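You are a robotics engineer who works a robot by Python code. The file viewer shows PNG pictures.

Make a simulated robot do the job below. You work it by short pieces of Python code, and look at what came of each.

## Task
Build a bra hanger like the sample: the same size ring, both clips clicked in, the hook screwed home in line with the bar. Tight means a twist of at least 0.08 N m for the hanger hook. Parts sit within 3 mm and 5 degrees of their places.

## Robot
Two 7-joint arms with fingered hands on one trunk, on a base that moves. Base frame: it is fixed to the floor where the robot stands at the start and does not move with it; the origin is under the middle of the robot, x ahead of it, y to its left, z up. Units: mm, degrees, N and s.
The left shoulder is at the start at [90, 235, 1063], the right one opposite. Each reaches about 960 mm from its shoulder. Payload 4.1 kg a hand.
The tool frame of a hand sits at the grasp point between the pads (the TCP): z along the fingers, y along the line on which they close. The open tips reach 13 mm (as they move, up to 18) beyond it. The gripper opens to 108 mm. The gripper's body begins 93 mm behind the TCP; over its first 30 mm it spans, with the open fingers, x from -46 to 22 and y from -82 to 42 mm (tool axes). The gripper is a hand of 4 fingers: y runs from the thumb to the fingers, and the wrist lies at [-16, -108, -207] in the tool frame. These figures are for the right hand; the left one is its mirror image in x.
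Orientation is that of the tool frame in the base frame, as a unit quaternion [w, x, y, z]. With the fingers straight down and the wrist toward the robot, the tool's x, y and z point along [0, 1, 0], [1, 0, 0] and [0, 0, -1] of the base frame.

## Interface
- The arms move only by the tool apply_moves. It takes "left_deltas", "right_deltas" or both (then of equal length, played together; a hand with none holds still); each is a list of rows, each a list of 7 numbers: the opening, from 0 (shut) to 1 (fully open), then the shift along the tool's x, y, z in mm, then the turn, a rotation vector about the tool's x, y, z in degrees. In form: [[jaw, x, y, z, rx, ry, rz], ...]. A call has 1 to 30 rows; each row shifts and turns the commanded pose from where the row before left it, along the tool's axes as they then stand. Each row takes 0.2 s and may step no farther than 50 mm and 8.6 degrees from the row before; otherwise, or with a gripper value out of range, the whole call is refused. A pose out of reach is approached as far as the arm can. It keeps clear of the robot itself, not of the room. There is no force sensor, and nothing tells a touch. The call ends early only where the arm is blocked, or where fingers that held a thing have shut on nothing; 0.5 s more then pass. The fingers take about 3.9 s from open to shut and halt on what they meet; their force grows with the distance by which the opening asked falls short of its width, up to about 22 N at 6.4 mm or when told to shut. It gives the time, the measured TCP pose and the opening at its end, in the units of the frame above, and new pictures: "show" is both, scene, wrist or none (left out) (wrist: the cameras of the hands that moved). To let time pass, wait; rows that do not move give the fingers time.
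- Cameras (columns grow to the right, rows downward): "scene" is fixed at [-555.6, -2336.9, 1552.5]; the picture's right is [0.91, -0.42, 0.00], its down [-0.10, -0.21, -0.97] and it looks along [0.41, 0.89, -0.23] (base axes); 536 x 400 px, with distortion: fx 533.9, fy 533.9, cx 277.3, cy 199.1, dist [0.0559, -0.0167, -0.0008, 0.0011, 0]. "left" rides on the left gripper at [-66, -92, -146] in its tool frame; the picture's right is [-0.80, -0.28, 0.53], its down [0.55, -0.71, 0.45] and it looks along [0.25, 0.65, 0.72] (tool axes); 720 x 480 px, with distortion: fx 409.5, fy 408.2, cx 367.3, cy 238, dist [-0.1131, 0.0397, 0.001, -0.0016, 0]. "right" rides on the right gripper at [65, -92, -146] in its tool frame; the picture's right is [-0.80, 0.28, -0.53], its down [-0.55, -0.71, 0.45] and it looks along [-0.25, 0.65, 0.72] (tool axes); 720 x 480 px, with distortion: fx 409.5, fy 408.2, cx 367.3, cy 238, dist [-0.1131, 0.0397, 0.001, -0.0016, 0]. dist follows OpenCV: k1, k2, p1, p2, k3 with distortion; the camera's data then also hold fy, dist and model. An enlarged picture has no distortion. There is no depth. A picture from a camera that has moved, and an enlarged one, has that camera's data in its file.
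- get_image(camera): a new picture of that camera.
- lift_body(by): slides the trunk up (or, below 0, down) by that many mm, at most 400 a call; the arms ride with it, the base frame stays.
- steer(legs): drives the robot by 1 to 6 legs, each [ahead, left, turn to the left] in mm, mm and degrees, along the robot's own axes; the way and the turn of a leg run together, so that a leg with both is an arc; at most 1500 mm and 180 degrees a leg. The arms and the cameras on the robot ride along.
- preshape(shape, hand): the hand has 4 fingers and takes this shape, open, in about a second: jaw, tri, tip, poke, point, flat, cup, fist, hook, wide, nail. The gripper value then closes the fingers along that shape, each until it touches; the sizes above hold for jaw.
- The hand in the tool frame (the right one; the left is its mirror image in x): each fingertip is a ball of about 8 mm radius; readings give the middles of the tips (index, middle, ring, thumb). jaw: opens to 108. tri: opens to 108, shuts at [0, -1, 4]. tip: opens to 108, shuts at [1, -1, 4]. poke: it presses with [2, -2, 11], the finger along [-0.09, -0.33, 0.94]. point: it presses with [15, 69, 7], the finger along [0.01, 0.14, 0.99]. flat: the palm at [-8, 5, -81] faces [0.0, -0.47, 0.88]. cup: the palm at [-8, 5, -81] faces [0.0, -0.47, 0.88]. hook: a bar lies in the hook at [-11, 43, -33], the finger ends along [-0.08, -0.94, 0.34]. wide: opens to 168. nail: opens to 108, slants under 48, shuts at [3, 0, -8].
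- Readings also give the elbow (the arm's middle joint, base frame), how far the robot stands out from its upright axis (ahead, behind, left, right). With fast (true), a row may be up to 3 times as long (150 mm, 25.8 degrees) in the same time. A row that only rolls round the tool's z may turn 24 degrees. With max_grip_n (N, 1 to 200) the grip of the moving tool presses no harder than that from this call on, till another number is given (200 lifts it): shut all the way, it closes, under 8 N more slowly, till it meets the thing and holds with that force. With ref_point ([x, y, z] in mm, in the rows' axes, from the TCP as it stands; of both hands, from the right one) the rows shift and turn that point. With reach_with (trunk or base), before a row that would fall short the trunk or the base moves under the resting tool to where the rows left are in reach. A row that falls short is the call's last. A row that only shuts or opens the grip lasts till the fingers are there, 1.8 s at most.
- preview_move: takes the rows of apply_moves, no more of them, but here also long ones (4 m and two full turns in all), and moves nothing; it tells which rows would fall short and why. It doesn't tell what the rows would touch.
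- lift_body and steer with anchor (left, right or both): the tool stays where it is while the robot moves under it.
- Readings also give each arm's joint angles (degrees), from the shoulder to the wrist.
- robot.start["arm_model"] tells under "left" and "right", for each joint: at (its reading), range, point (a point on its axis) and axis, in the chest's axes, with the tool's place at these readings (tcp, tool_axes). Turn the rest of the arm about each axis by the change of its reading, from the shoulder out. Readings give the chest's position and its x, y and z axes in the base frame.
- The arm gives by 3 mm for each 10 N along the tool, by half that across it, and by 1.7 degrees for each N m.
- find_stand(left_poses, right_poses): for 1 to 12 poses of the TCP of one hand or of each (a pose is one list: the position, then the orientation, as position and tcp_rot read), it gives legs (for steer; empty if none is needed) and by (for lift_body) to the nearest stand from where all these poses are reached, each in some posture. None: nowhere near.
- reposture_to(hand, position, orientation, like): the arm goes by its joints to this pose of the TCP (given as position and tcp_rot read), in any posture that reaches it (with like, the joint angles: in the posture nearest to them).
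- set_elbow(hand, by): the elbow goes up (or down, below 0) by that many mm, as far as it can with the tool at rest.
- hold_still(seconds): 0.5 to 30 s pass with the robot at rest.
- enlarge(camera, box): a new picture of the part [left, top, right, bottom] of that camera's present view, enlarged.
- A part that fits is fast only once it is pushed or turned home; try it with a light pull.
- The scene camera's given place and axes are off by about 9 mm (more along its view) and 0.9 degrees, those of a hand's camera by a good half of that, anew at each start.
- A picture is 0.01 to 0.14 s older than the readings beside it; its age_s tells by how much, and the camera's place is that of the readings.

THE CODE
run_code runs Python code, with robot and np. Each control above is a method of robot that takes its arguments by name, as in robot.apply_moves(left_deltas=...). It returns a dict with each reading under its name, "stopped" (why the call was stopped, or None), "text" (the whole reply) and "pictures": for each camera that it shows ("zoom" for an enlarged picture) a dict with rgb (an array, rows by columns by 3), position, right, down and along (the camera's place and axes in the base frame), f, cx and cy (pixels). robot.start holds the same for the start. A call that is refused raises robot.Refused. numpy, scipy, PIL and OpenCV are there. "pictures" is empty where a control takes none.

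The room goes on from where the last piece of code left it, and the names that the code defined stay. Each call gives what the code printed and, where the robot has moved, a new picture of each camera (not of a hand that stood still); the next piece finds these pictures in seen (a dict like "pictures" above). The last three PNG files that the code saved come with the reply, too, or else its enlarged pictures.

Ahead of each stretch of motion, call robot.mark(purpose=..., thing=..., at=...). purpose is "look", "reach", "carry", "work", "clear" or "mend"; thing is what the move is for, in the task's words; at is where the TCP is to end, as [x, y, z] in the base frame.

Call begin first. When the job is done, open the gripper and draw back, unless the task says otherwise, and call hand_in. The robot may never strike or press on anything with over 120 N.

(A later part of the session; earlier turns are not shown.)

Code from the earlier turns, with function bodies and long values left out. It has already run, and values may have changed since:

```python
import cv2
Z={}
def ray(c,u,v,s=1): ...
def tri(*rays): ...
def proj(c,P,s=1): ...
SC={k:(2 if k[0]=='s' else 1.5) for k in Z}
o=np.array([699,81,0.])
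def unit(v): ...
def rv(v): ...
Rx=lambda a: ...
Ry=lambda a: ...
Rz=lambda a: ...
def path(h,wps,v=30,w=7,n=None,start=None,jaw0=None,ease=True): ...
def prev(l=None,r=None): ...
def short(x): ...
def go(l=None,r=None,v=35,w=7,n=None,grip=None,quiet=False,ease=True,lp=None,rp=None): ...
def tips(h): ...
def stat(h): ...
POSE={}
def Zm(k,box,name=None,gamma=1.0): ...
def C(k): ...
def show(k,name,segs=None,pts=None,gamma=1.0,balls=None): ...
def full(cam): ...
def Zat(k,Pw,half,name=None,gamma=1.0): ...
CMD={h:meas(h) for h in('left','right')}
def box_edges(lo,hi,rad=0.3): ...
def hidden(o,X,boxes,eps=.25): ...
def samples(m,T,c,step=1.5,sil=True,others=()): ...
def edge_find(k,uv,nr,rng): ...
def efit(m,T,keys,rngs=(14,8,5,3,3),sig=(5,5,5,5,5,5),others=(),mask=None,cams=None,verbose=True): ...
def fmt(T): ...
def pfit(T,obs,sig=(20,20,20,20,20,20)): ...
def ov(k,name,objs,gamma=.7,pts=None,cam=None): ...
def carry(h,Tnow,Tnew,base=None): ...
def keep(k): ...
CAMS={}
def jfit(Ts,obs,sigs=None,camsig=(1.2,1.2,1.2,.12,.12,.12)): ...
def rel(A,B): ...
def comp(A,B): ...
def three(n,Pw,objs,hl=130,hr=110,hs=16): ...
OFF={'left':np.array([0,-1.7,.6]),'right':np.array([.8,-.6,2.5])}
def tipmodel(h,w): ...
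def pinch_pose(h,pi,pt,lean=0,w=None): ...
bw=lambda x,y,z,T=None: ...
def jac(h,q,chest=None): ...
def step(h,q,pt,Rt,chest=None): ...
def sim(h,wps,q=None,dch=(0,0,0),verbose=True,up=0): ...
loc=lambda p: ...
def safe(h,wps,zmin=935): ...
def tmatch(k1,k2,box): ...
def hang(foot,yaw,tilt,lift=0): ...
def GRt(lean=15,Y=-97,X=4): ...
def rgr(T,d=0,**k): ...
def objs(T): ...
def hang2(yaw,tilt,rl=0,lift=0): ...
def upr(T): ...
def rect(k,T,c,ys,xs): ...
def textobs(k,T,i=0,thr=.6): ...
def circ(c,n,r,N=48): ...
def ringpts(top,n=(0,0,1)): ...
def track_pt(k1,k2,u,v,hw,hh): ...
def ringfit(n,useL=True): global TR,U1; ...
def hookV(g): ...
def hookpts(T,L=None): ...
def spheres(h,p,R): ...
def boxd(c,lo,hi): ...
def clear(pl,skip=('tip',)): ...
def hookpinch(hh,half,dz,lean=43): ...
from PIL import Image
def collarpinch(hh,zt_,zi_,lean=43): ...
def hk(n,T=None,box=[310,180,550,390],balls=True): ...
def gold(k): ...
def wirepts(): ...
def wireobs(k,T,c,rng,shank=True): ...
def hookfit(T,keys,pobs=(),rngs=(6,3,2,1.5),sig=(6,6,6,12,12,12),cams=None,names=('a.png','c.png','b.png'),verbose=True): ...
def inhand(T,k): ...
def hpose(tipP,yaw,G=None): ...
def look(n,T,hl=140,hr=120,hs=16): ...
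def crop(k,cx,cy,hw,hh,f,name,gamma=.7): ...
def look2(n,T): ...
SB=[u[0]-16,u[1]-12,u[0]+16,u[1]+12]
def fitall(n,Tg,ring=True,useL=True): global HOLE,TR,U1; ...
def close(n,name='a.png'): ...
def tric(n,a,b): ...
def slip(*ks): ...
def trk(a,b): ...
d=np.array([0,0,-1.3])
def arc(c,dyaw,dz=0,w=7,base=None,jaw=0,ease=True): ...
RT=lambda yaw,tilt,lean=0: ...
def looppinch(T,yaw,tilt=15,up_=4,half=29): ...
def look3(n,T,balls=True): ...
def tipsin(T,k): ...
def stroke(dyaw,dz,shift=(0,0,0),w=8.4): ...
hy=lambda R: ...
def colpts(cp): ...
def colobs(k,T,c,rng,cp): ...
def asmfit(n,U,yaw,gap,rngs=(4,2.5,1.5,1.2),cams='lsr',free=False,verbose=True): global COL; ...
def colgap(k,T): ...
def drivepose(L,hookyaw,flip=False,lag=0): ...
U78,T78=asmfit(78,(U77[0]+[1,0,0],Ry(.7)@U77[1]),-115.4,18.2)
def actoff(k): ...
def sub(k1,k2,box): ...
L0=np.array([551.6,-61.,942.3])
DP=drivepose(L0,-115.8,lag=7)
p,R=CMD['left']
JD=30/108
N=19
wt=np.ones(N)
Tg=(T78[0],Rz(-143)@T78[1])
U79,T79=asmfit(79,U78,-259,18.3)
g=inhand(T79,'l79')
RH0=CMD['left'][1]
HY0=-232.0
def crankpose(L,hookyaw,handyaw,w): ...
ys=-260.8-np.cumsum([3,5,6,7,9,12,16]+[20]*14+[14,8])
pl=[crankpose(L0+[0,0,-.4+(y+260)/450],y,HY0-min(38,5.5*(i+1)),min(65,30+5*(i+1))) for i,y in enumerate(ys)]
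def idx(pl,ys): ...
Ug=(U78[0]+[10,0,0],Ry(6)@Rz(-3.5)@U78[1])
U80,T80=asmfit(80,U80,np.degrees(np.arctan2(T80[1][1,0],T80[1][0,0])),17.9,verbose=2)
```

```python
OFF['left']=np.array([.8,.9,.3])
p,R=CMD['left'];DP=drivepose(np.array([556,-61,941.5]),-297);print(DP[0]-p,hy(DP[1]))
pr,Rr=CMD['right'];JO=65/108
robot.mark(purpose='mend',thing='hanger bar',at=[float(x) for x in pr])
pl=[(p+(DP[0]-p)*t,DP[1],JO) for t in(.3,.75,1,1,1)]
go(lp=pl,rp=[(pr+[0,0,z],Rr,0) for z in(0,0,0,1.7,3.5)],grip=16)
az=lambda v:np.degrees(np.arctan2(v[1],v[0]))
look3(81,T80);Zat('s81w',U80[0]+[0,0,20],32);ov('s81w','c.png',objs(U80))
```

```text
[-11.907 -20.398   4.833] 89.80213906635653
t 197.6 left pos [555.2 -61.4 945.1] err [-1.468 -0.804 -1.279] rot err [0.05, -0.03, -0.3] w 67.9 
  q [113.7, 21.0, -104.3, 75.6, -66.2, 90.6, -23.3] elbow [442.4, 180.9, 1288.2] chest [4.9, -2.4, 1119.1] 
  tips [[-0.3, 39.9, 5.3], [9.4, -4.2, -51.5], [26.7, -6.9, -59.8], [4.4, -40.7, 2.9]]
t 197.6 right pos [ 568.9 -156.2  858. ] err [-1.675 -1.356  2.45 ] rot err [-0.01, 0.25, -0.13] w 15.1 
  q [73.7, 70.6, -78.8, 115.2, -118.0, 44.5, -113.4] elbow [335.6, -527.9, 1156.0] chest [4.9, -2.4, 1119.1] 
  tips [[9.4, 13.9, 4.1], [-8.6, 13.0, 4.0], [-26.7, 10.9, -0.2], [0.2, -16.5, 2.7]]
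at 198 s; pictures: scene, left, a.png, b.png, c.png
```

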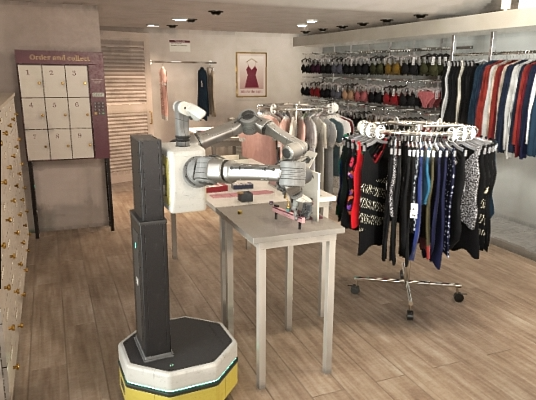

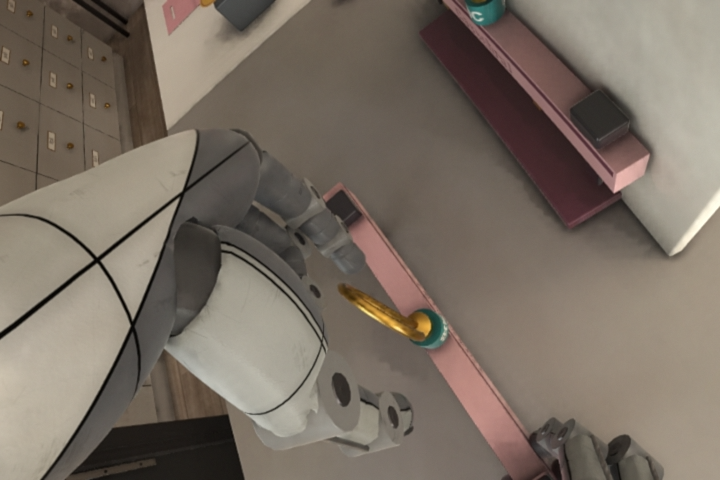

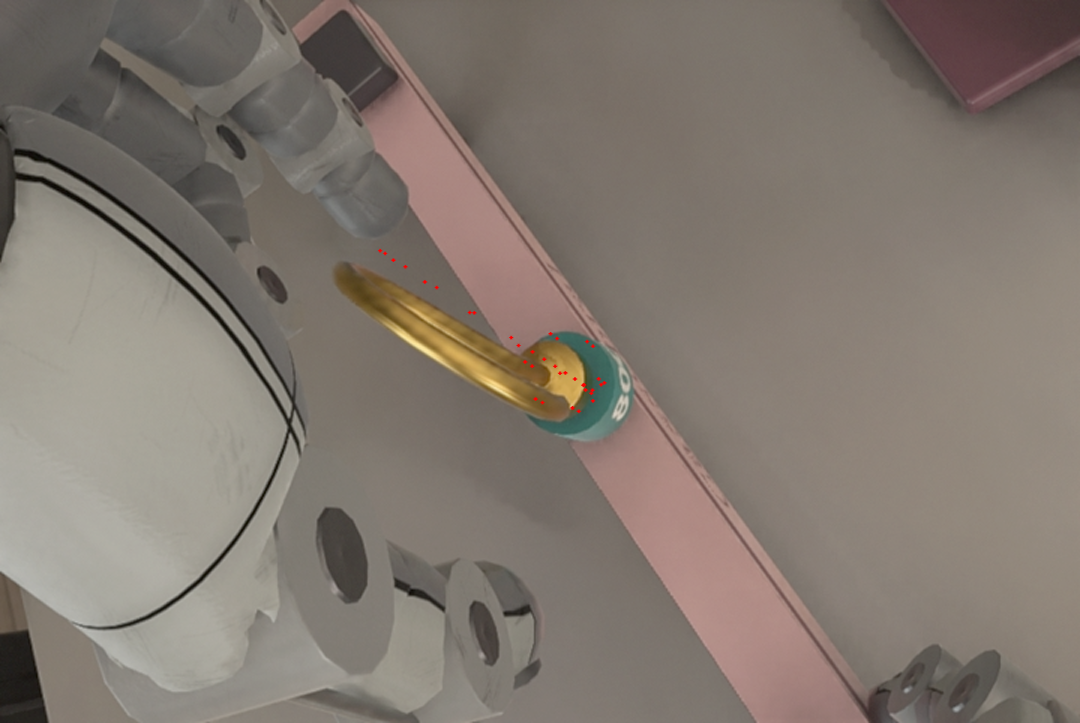

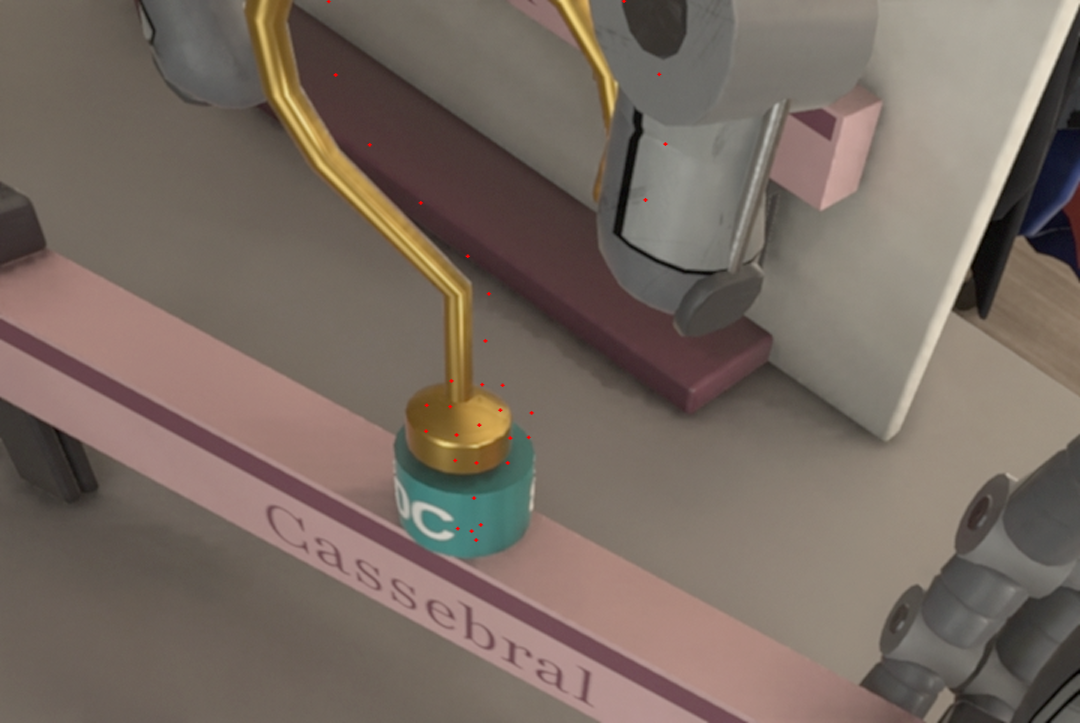

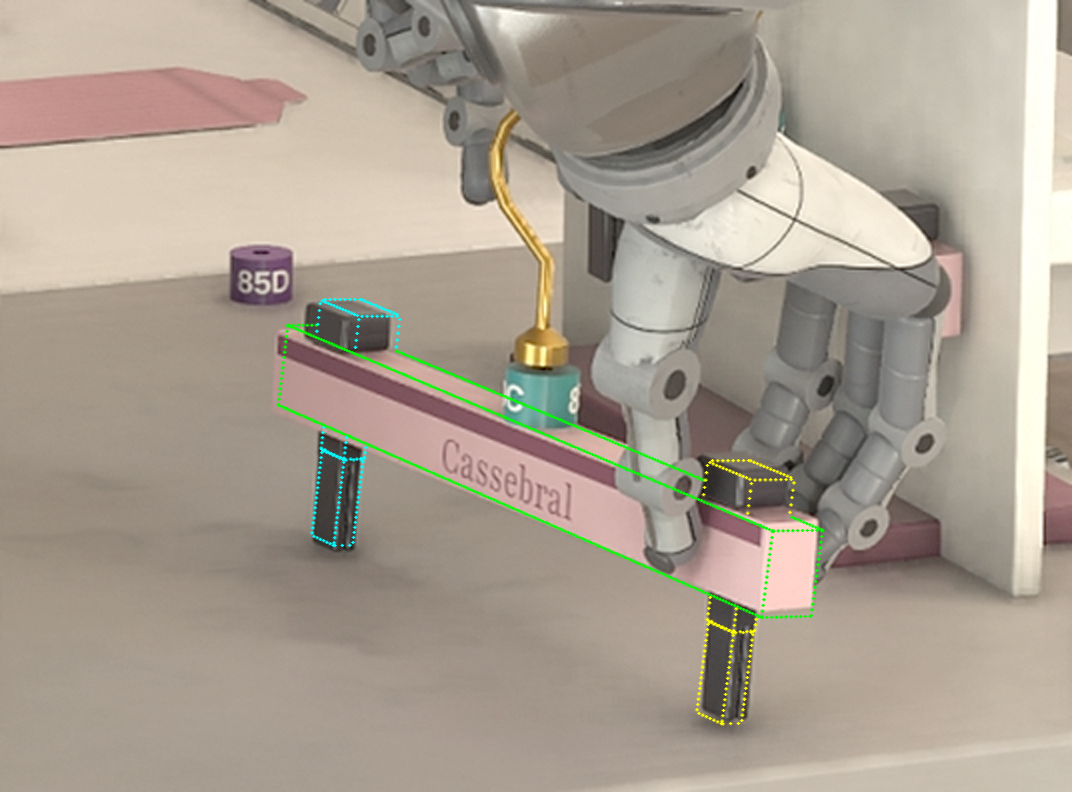

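```python
U81,T81=asmfit(81,(U80[0]+[-2,0,1.5],Ry(-3)@Rx(-.8)@U80[1]),-62,18);U81,T81=asmfit(81,U81,az(T81[1][:,0]),18);tipsin(T81,'l81');print('actual-cmd',actoff('l81'))
feet=lambda U:(np.round(bw(-49.8,106.8,0,U),1),np.round(bw(-49.8,-106.8,0,U),1))
print(feet(U81));ov('s81w','c.png',objs(U81))
print('right tips in bar frame',np.round((tips('right')-U81[0])@U81[1],1).tolist())
print('before',np.round((POSE['l78']['tips']['right']-U78[0])@U78[1],1).tolist())
```

```text
81 bar [556.4 -61.2 854.3] yaw 97.6 up [0.071 0.024 0.997] | hook yaw -61.9 rel -159.5 (sd 1.2) height 17.84 (sd 0.19) loop c [562.6 -59.1 942.5] n 46 68 5 rms 0.84 cam [ 0.2  0.4  0.6 -0.  -0.  -0.1 -0.1 -0.3  1.5]
81 bar [556.4 -61.2 854.2] yaw 97.7 up [0.071 0.024 0.997] | hook yaw -61.9 rel -159.6 (sd 1.2) height 17.87 (sd 0.20) loop c [562.7 -59.1 942.4] n 46 68 5 rms 0.85 cam [ 0.3  0.4  0.6 -0.  -0.  -0.1 -0.1 -0.3  1.5]
tips in hook frame [[-34.5, 11.8, 47.1], [31.4, -31.1, 65.8]]
actual-cmd [-1.215 -0.403 -0.688]
(array([538.6,  43.4, 803. ]), array([ 567.1, -168.2,  806.1]))
right tips in bar frame [[2.1, -84.7, -12.7], [-2.6, -102.1, -13.5], [-3.5, -120.8, -12.8], [-1.5, -96.2, 16.7]]
before [[-0.8, -87.4, -12.5], [-6.3, -103.7, -12.8], [-7.1, -122.9, -12.5], [-3.2, -96.4, 15.5]]
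at 198 s; pictures: a.png, b.png, c.png
```

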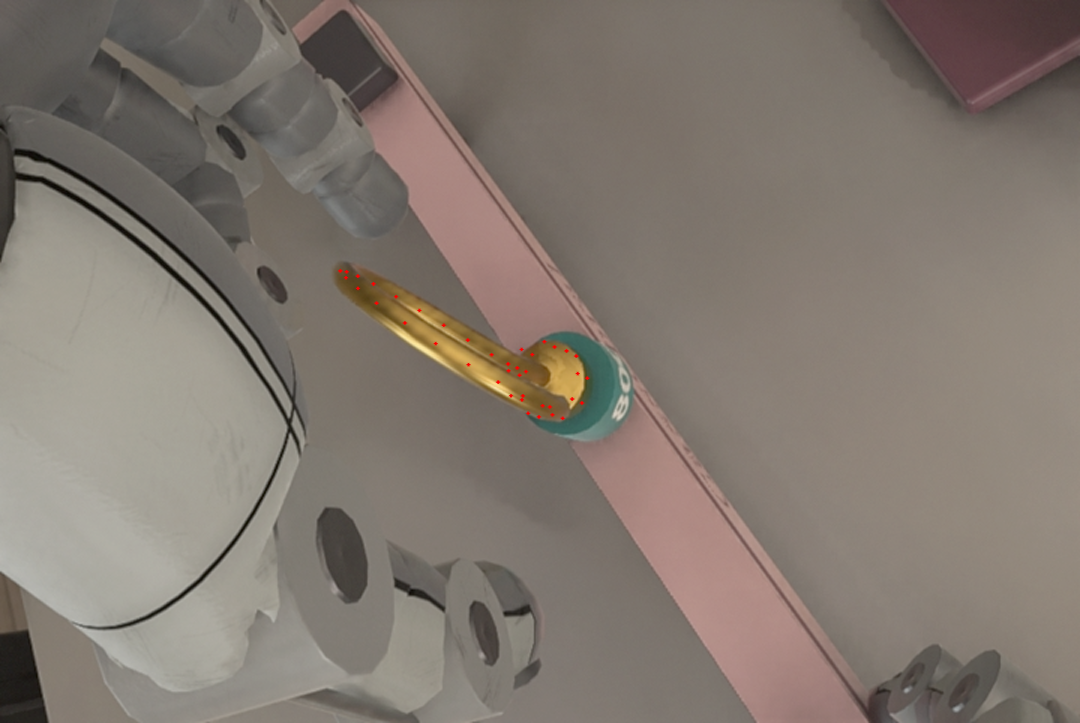

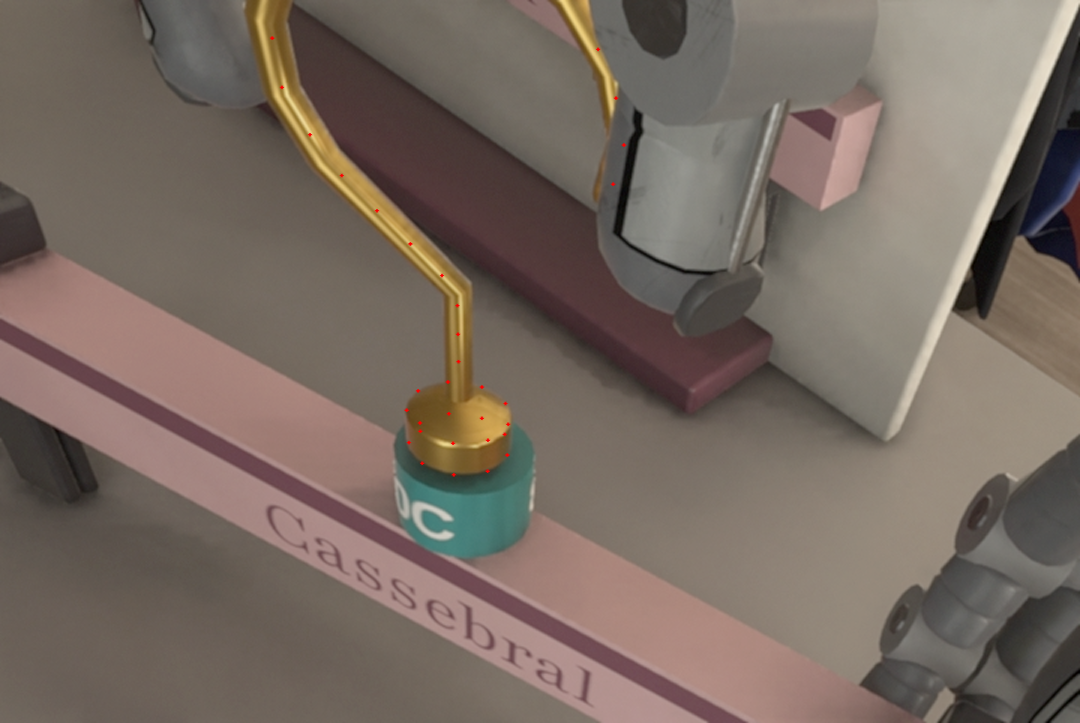

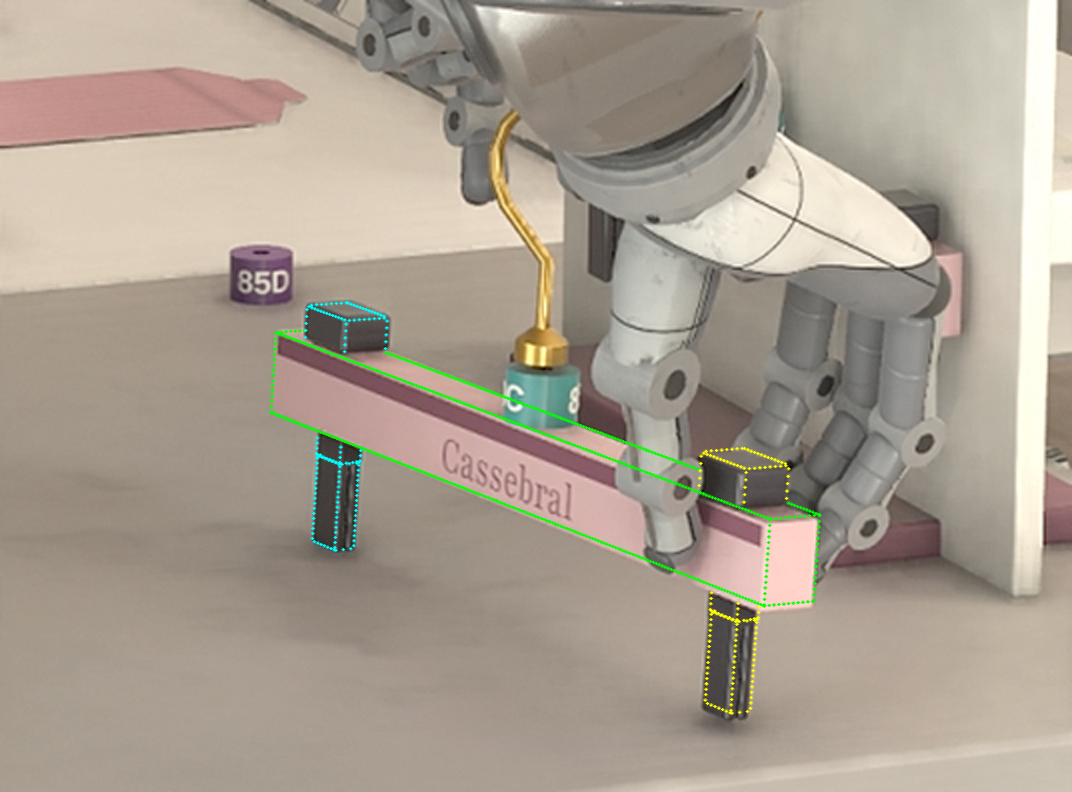

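```python
pr,Rr=CMD['right'];f1,f2=feet(U81);D=rv(unit((f1-f2)*[1,1,0])*-4.0);pr2=f2+D@(pr-f2);Rr2=D@Rr;print(pr2-pr)
pr2[2]=pr[2]
rp=path('right',[(pr2,Rr2,0)],n=3)+[(pr2+[0,0,-z],Rr2,0) for z in(2,3.6)]
OFF['left']=np.array([0,.4,0]);L0=np.array([553,-61.5,941.4])
DP=drivepose(L0,-62,flip=True,lag=10)
pl=[CMD['left']+(JO,)]*2+path('left',[(DP[0],DP[1],JO)],w=8.3);print(len(pl),hy(DP[1]),clear(pl))
go(lp=pl,rp=rp)
Ug=(f2+D@(U81[0]-f2)+[0,0,-1],Rx(.9)@D@U81[1]);look3(82,T78);U82,T82=asmfit(82,Ug,-62,17.9);tipsin(T82,'l82');print('actual-cmd',actoff('l82'),colgap('s82',T82),feet(U82))
```

```text
[-3.431 -0.462  0.244]
11 154.8021390663565 {'sample': (71, 'cam', 7), 'right': (48, 'knuck', 10), 'hanger': (73, 'pip', 0), 'table': (150, 'pip', 10)}
t 200.3 left pos [552.4 -59.5 945. ] err [-0.038  0.519 -1.579] rot err [-0.18, -0.05, -0.08] w 67.9 
  q [109.8, 21.9, -106.8, 69.0, -44.3, 88.7, 29.8] elbow [455.3, 196.2, 1263.7] chest [4.9, -2.1, 1119.3] 
  tips [[-0.3, 39.9, 5.3], [9.4, -4.2, -51.5], [26.7, -6.9, -59.8], [4.4, -40.7, 2.9]]
t 200.3 right pos [ 566.5 -156.1  854.7] err [-0.643 -0.794  2.75 ] rot err [-0.04, 0.24, -0.16] w 15.4 
  q [71.4, 71.4, -77.0, 118.8, -126.1, 44.5, -108.1] elbow [330.8, -537.5, 1148.5] chest [4.9, -2.1, 1119.3] 
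  tips [[8.9, 12.9, 3.2], [-8.6, 13.0, 4.0], [-26.7, 10.9, -0.2], [0.2, -16.5, 2.7]]
82 bar [552.1 -62.3 853.1] yaw 98.2 up [-0.028 -0.005  1.   ] | hook yaw -61.7 rel -159.9 (sd 0.8) height 17.93 (sd 0.24) loop c [549.6 -62.8 941.6] n 80 71 4 rms 0.76 cam [-0.1  1.3  1.9 -0.  -0.  -0.1  0.6 -1.   0.8]
tips in hook frame [[-33.2, -17.8, 49.4], [32.4, 25.1, 68.9]]
actual-cmd [-0.179  1.811  0.331] (np.float64(1.8798264977559525), np.float64(21.125202120557706), np.float64(19.245375622801753)) (array([538.2,  43.6, 803.4]), array([ 568.7, -167.8,  803.2]))
at 200 s; pictures: scene, right, left, a.png, c.png, b.png
```

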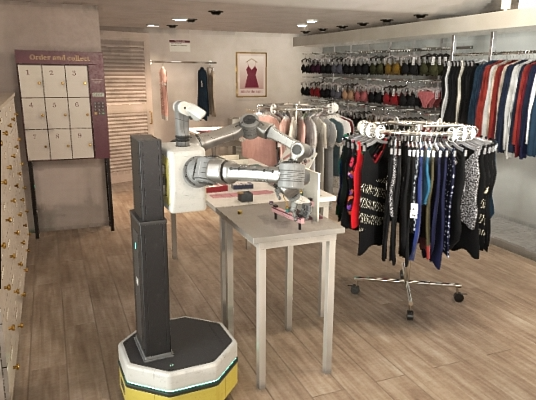

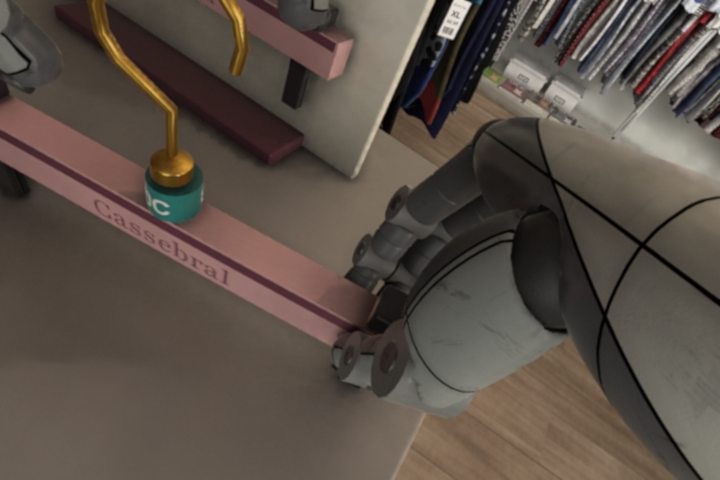

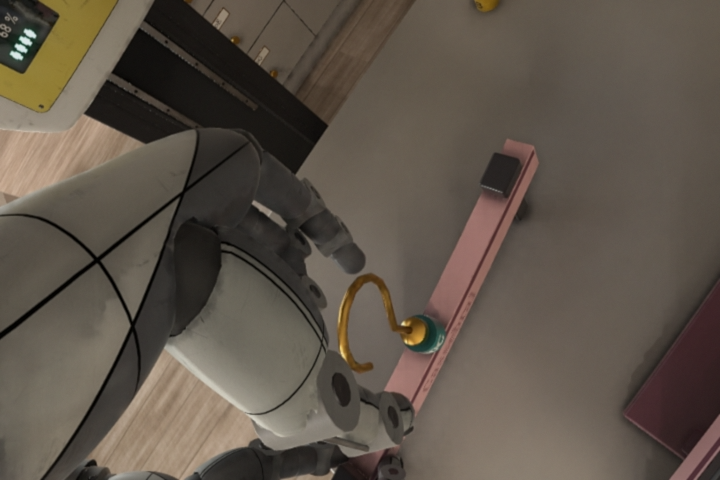

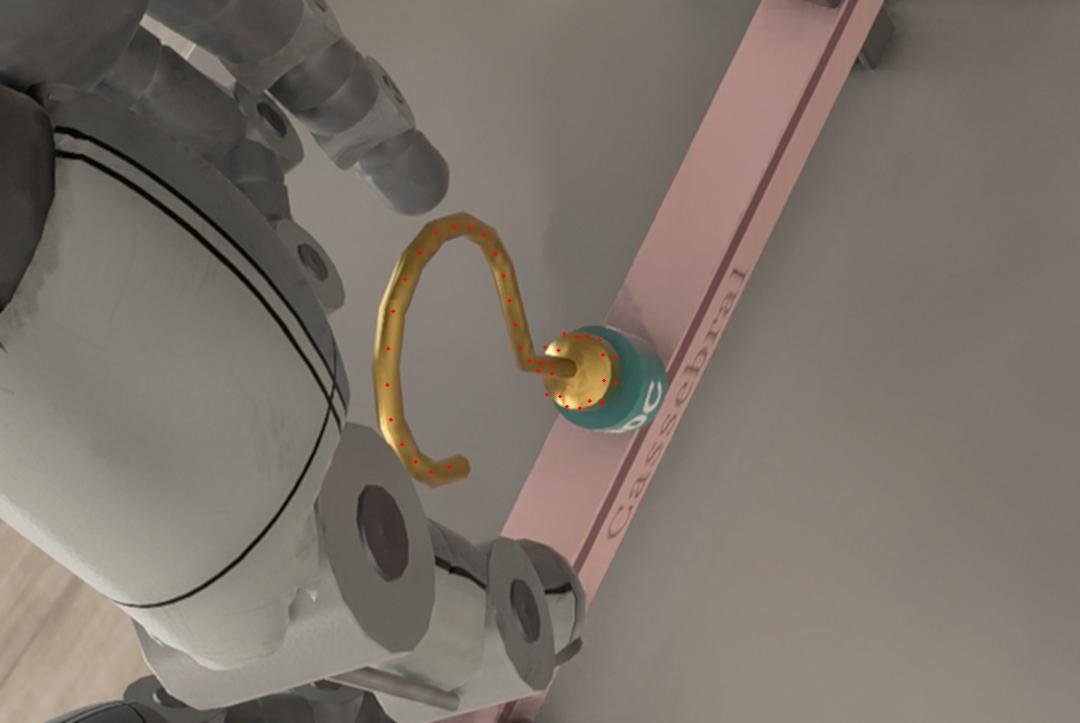

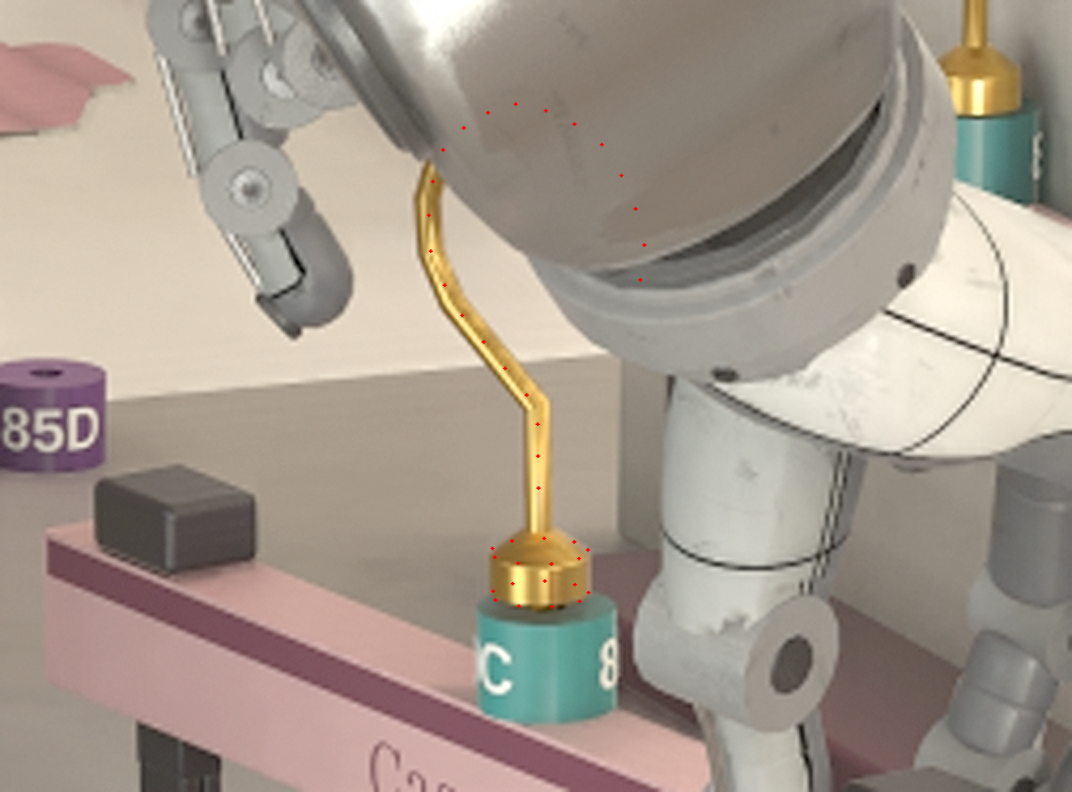

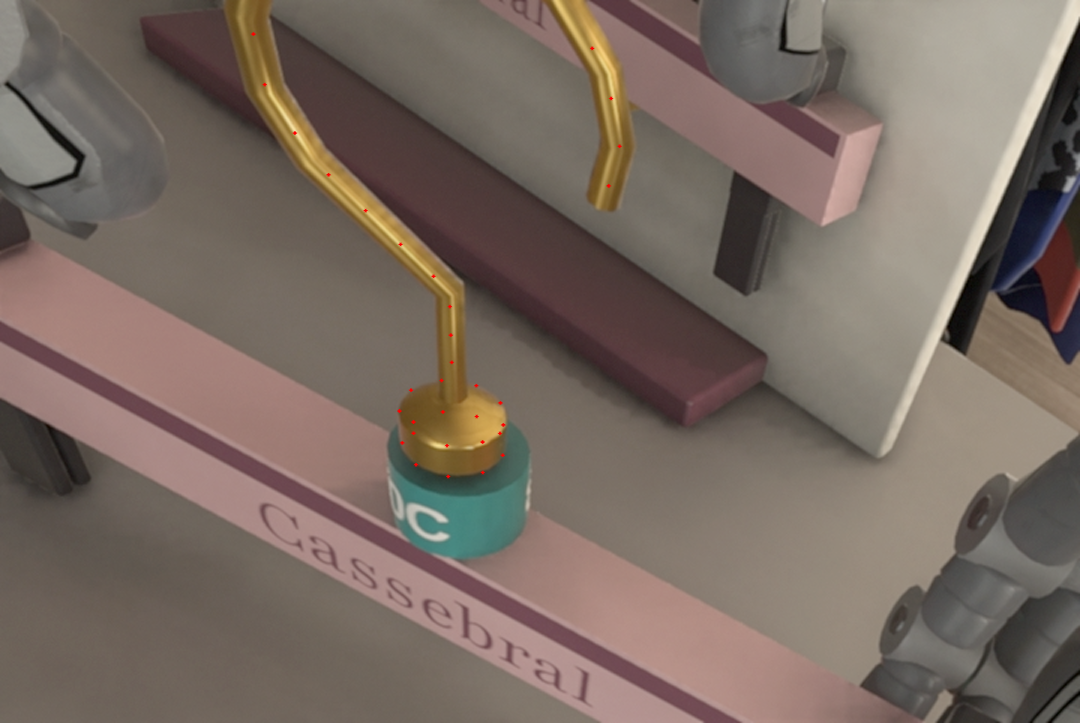

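```python
Zm('s82m',[SB[0]+7,SB[1]-8,SB[2]+7,SB[3]-8])
show('s82m','c.png',gamma=.7)
c=C('s82m');u,v=proj(c,T82[0],2)[0].astype(int);print(u,v)
Image.fromarray(np.hstack([crop('s82m',u,v+10,85,130,3,None),crop('s82m',u+434,v-490+10,85,130,3,None)])).save('a.png')
SR=tri(ray(C('s82'),977,106,2),ray(C('lf'),0,0,1))[0]
o,d=ray(C('s82'),977,106,2);SR=o+d*(695-o[0])/d[0];print(SR)
best=[]
for k in Z:
    try:
        c=C(k);z=(SR-c['position'])@c['along'];u,v=proj(c,SR)[0];H,W=Z[k]['rgb'].shape[:2]
        if z>0 and 10<u<W-10 and 10<v<H-10: best.append((round(c['f']/z,2),k,round(u),round(v)))
    except Exception as e: pass
print(sorted(best)[::-1][:25])
```

```text
319 717
Traceback (most recent call last):
  File "code123", line 4, in <module>
    Image.fromarray(np.hstack([crop('s82m',u,v+10,85,130,3,None),crop('s82m',u+434,v-490+10,85,130,3,None)])).save('a.png')
                    ~~~~~~~~~^^^^^^^^^^^^^^^^^^^^^^^^^^^^^^^^^^^^^^^^^^^^^^^^^^^^^^^^^^^^^^^^^^^^^^^^^^^^^^^
ValueError: all the input array dimensions except for the concatenation axis must match exactly, but along dimension 0, the array at index 0 has size 585 and the array at index 1 has size 780
at 200 s; pictures: c.png
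```

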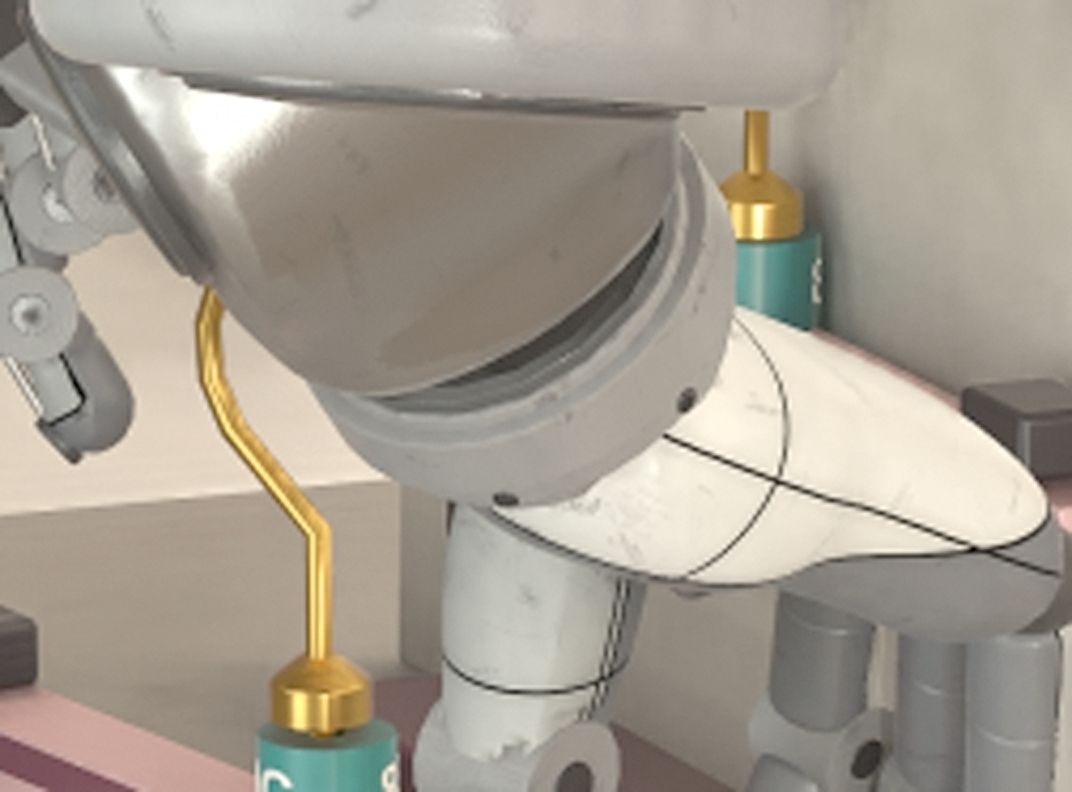

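```python
Image.fromarray(np.hstack([crop('s82m',325,715,80,70,3,None,1),crop('s82m',757,222,80,70,3,None,1)])).save('a.png')
o,d=ray(C('s82'),977,106,2);SR=o+d*(695-o[0])/d[0];print(SR)
best=[]
for k in Z:
    try:
        c=C(k);z=(SR-c['position'])@c['along'];u,v=proj(c,SR)[0];H,W=Z[k]['rgb'].shape[:2]
        if z>0 and 10<u<W-10 and 10<v<H-10: best.append((round(float(c['f']/z),2),k,round(u),round(v)))
    except Exception as e: pass
print([b for b in sorted(best)[::-1] if b[1][0]!='s'][:15]);print([b for b in sorted(best)[::-1] if b[1][0]=='s'][:40])
```

```text
[695.     67.774 921.117]
[(6.01, 'r4', 371, 344), (4.55, 'l1', 378, 308), (2.5, 'r1', 168, 144)]
[(3.0, 's82m', 379, 115), (3.0, 's82', 488, 53), (3.0, 's81', 488, 53), (3.0, 's80', 488, 53), (3.0, 's79', 488, 53), (3.0, 's78', 488, 53), (3.0, 's77', 488, 53), (3.0, 's76', 488, 53), (3.0, 's75', 488, 53), (3.0, 's65', 488, 21), (2.8, 's7', 225, 143), (1.58, 's81w', 376, 56), (1.58, 's80w', 376, 56), (1.46, 's3', 253, 135)]
at 200 s; pictures: a.png
```

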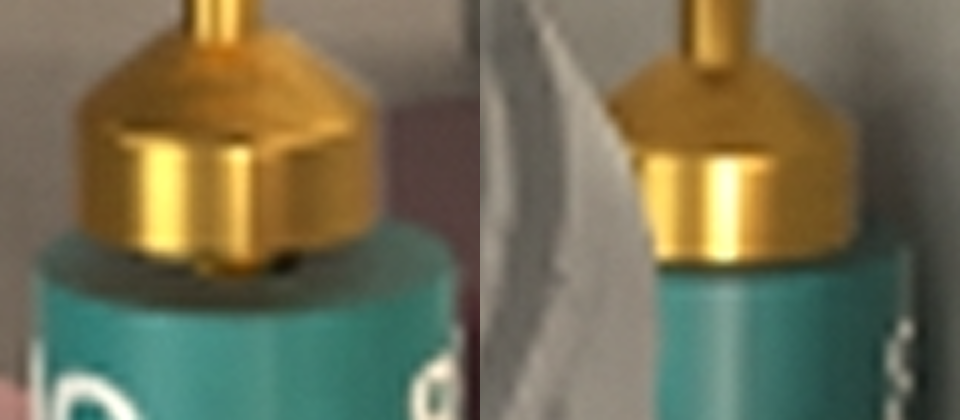

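```python
def axisframe(U):
    a=U[1][:,0];return rv(np.degrees(np.cross([0,0,1.],a)))
def dpose(L,A,y,lag=0,lift=0,flip=True,j=None):
    o=OFF['left'];p,R,_=drivepose(L,y,flip,lag);return (L+A@(p+o-L+[0,0,lift])-o,A@R,JD if j is None else j)
def ramp(a,b,w=8.4):
    N=int(np.ceil(abs(b-a)/w))+1;wt=np.ones(N);wt[0]=wt[-1]=.5
    return a+(b-a)*np.cumsum(wt)/wt.sum()
OFF['left']=np.array([0,.7,.4]);L0=np.array([550.2,-62.3,941.4]);AX=rv([0,-1,0])
D0=dpose(L0,AX,-61.7,10);p,R=CMD['left']
pl=[(p+(D0[0]-p)*min(1,i/3),D0[1],JD) for i in range(1,7)]+[dpose(L0,AX,y) for y in ramp(-51.7,-260.5)]
print(len(pl),clear(pl),short(prev(l=pl[5:])),'|',short(prev(l=pl[8:]+[dpose(L0,AX,y) for y in(-268,-276,-284,-292)])))
sim('left',[dpose(L0,AX,y) for y in(-100,-150,-200,-260,-275,-290)])
robot.mark(purpose='work',thing='hanger hook',at=[float(x) for x in pl[-1][0]])
go(lp=pl[:2],grip=12,quiet=True);go(lp=pl[2:])
def check(n,U,yaw,h):
    T=comp(U,([12.8+h,0,0],np.array([[0,0,1],[1,0,0],[0,1,0.]])@Rz(yaw-az(U[1][:,1]))))
    look3(n,T);U,T=asmfit(n,U,yaw,h);tipsin(T,'l%d'%n);print('actual-cmd',np.round(actoff('l%d'%n),1),'gap measure %.2f'%colgap('s%d'%n,T)[2],feet(U));return U,T
U83,T83=check(83,U82,-261.5,17.5)
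```

```text
32 {'sample': (58, 'knuck', 25), 'right': (47, 'cam', 22), 'hanger': (73, 'pip', 14), 'table': (149, 'pip', 11)} every row is in reach | left hand would fall short: row 26, 27, 28 (row 26: joint 7 at its end (1 is at the shoulder); short by 1.0 mm and 4.0 degrees; another posture of the arm reaches the last pose; with reach_with the robot looks for a place from which the rows are in reach)
left start [ 110.   22. -107.   69.  -44.   89.   30.] elbow [ 456.  194. 1264.]
  [551. -61. 946.] [ 113.   20. -105.   73.  -61.   92.   -9.] err 0 elbow [ 448.  178. 1280.] min z 1265 wrist [ 551. -120. 1173.]
  [552. -63. 946.] [ 114.   24. -102.   84.  -78.   84.  -47.] err 0 elbow [ 443.  197. 1300.] min z 1281 wrist [ 505. -103. 1172.]
  [552. -64. 946.] [112.  31. -98.  93. -91.  69. -88.] err 0 elbow [ 444.  245. 1300.] min z 1300 wrist [ 489.  -57. 1172.]
  [550. -65. 946.] [ 102.   37.  -90.   92.  -84.   55. -157.] err 0 elbow [ 454.  305. 1248.] min z 1248 wrist [ 523.  -11. 1172.]
  [549. -65. 946.] [  92.   37.  -77.   92.  -90.   63. -170.] err 12 elbow [ 463.  317. 1192.] min z 1192 wrist [ 522.   -9. 1171.]
  [549. -64. 946.] [ 102.   38.  -89.   98.  -90.   52. -170.] err 46 elbow [ 453.  310. 1248.] min z 1199 wrist [ 490.   -9. 1164.]
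t 207.9 left pos [549.8 -64.2 943.4] err [ 0.094  0.721 -2.771] rot err [0.03, -0.39, -0.37] w 30.2 
  q [102.1, 37.6, -90.0, 93.0, -84.7, 54.7, -157.3] elbow [453.7, 308.2, 1249.1] chest [4.8, -1.8, 1119.2] 
  tips [[0.0, 22.5, 3.8], [9.6, -4.0, -48.8], [26.7, -6.9, -59.8], [1.1, -23.1, 3.0]]
83 bar [553.1 -61.2 852.8] yaw 97.6 up [-0.025  0.003  1.   ] | hook yaw 97.6 rel 0.0 (sd 0.8) height 17.29 (sd 0.23) loop c [550.9 -60.9 940.7] n 58 71 7 rms 0.59 cam [ 0.  -0.4  0.2 -0.1  0.  -0.   1.1 -0.1  0.7]
tips in hook frame [[-22.0, -8.6, 51.7], [17.4, 11.4, 63.2]]
actual-cmd [ 0.1  0.4 -2.6] gap measure 18.97 (array([540.3,  44.6, 802.3]), array([ 568.4, -167.2,  803.7]))
at 208 s; pictures: scene, left, a.png, c.png, b.png
```

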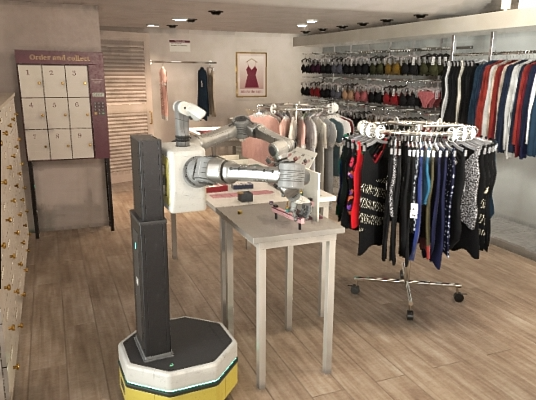

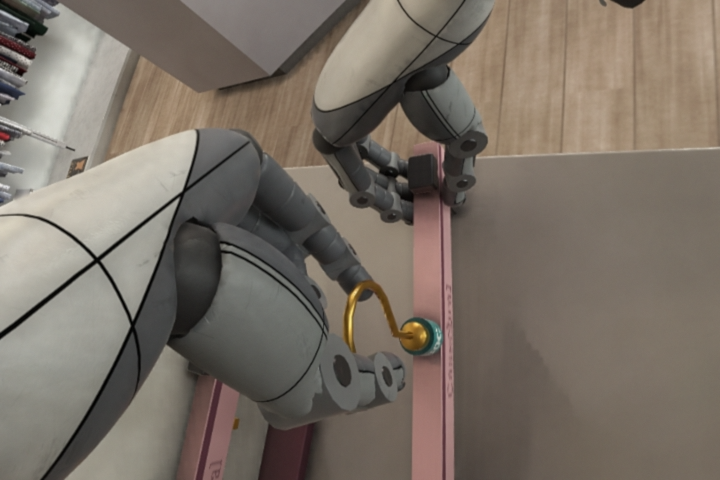

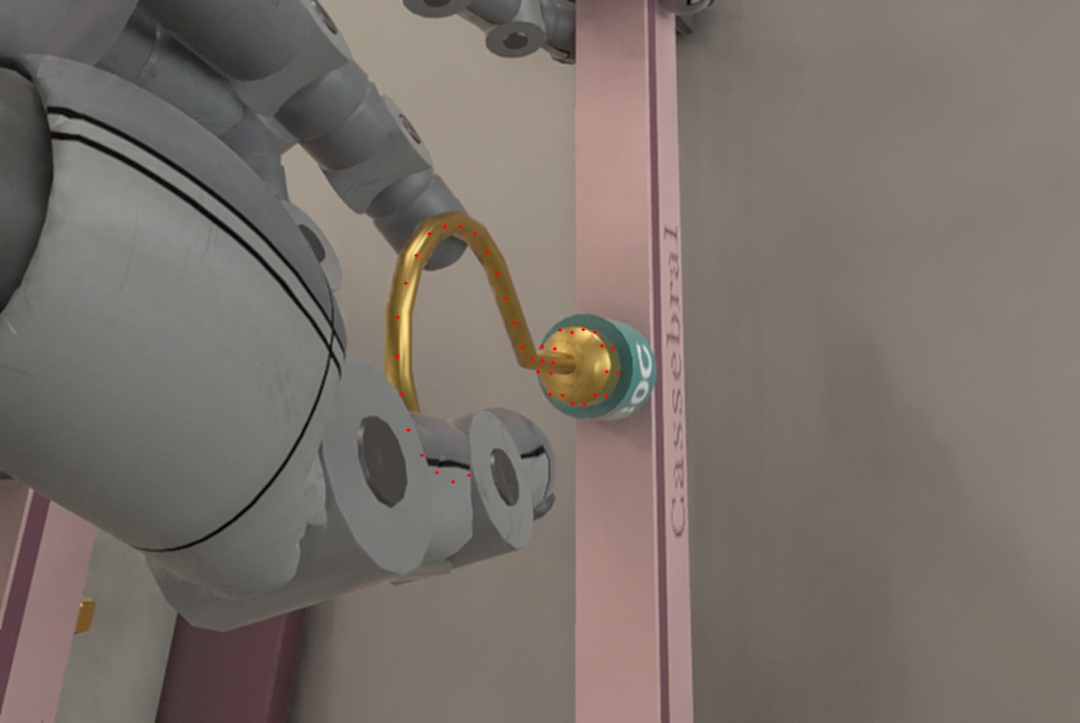

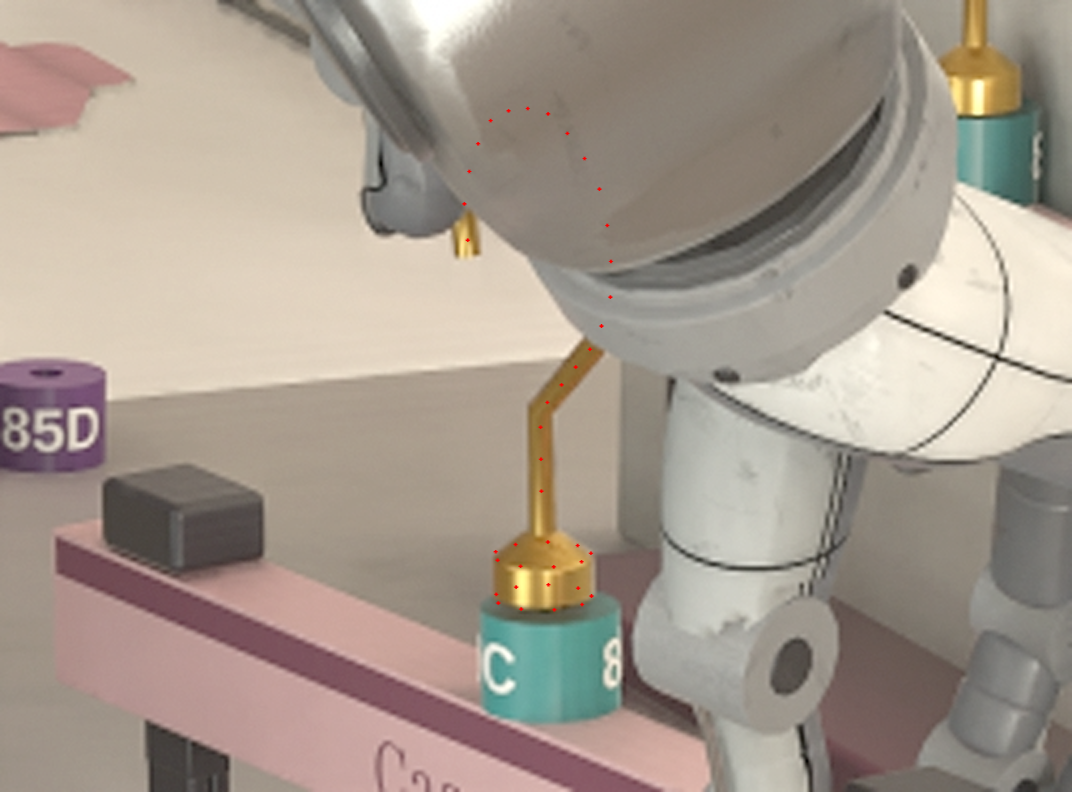

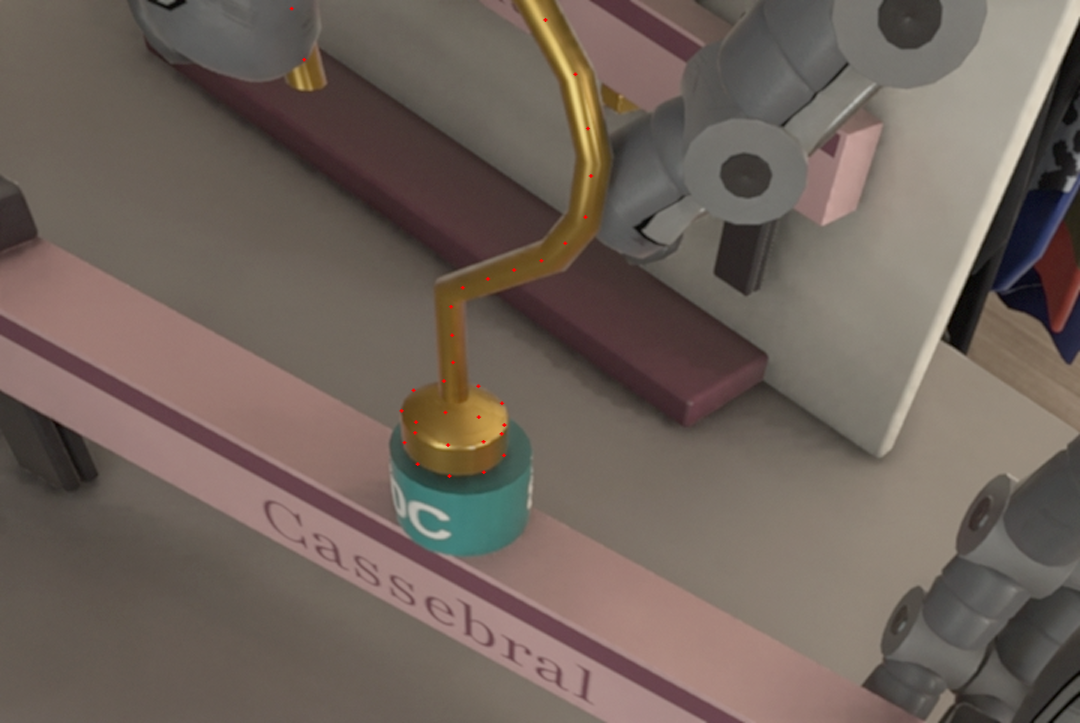

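```python
def unwrap(k,c,top,U,th=np.arange(-180,180,.5),hs=np.arange(-1,17,.1)):
    """ring side unrolled; 0 deg = bar's front normal, + counter-clockwise from above"""
    n=U[1][:,2];a=U[1][:,0];e=np.cross(a,n);t=np.radians(th);N=np.cos(t)[:,None]*n+np.sin(t)[:,None]*e
    P=top+11.1*N[None]-hs[:,None,None]*a;uv=proj(c,P.reshape(-1,3)).reshape(len(hs),len(th),2).astype(np.float32)
    im=cv2.remap(Z[k]['rgb'],uv[...,0],uv[...,1],cv2.INTER_CUBIC);im=(255*(im/255.)**.7).astype(np.uint8);im[:,np.einsum('ij,ij->i',N,c['position']-top-11*N)<0]=0
    for d in range(-180,180,30): im[:8,int((d+180)*2)]=(255,255,0)
    im[::4,360]=(255,0,0);return im
ims=[crop('r4',int(371*SC['r4']),int(344*SC['r4']),170,170,1.5,None),crop('l1',int(378*SC['l1']),int(308*SC['l1']),170,170,1.5,None)]
print([i.shape for i in ims],SC['r4'],SC['l1'])
h=min(i.shape[0] for i in ims);Image.fromarray(np.hstack([i[:h] for i in ims])).save('a.png');show('s7','c.png',gamma=.7)
top=bw(12.8+15.7,0,0,U83)
Image.fromarray(np.vstack([unwrap(k,CAMS[k],top+[.5,0,0],U83) for k in('l83','r83','s83')])).save('b.png')
```

```text
[(510, 510, 3), (510, 510, 3)] 1.5 1.5
at 208 s; pictures: a.png, c.png, b.png
```

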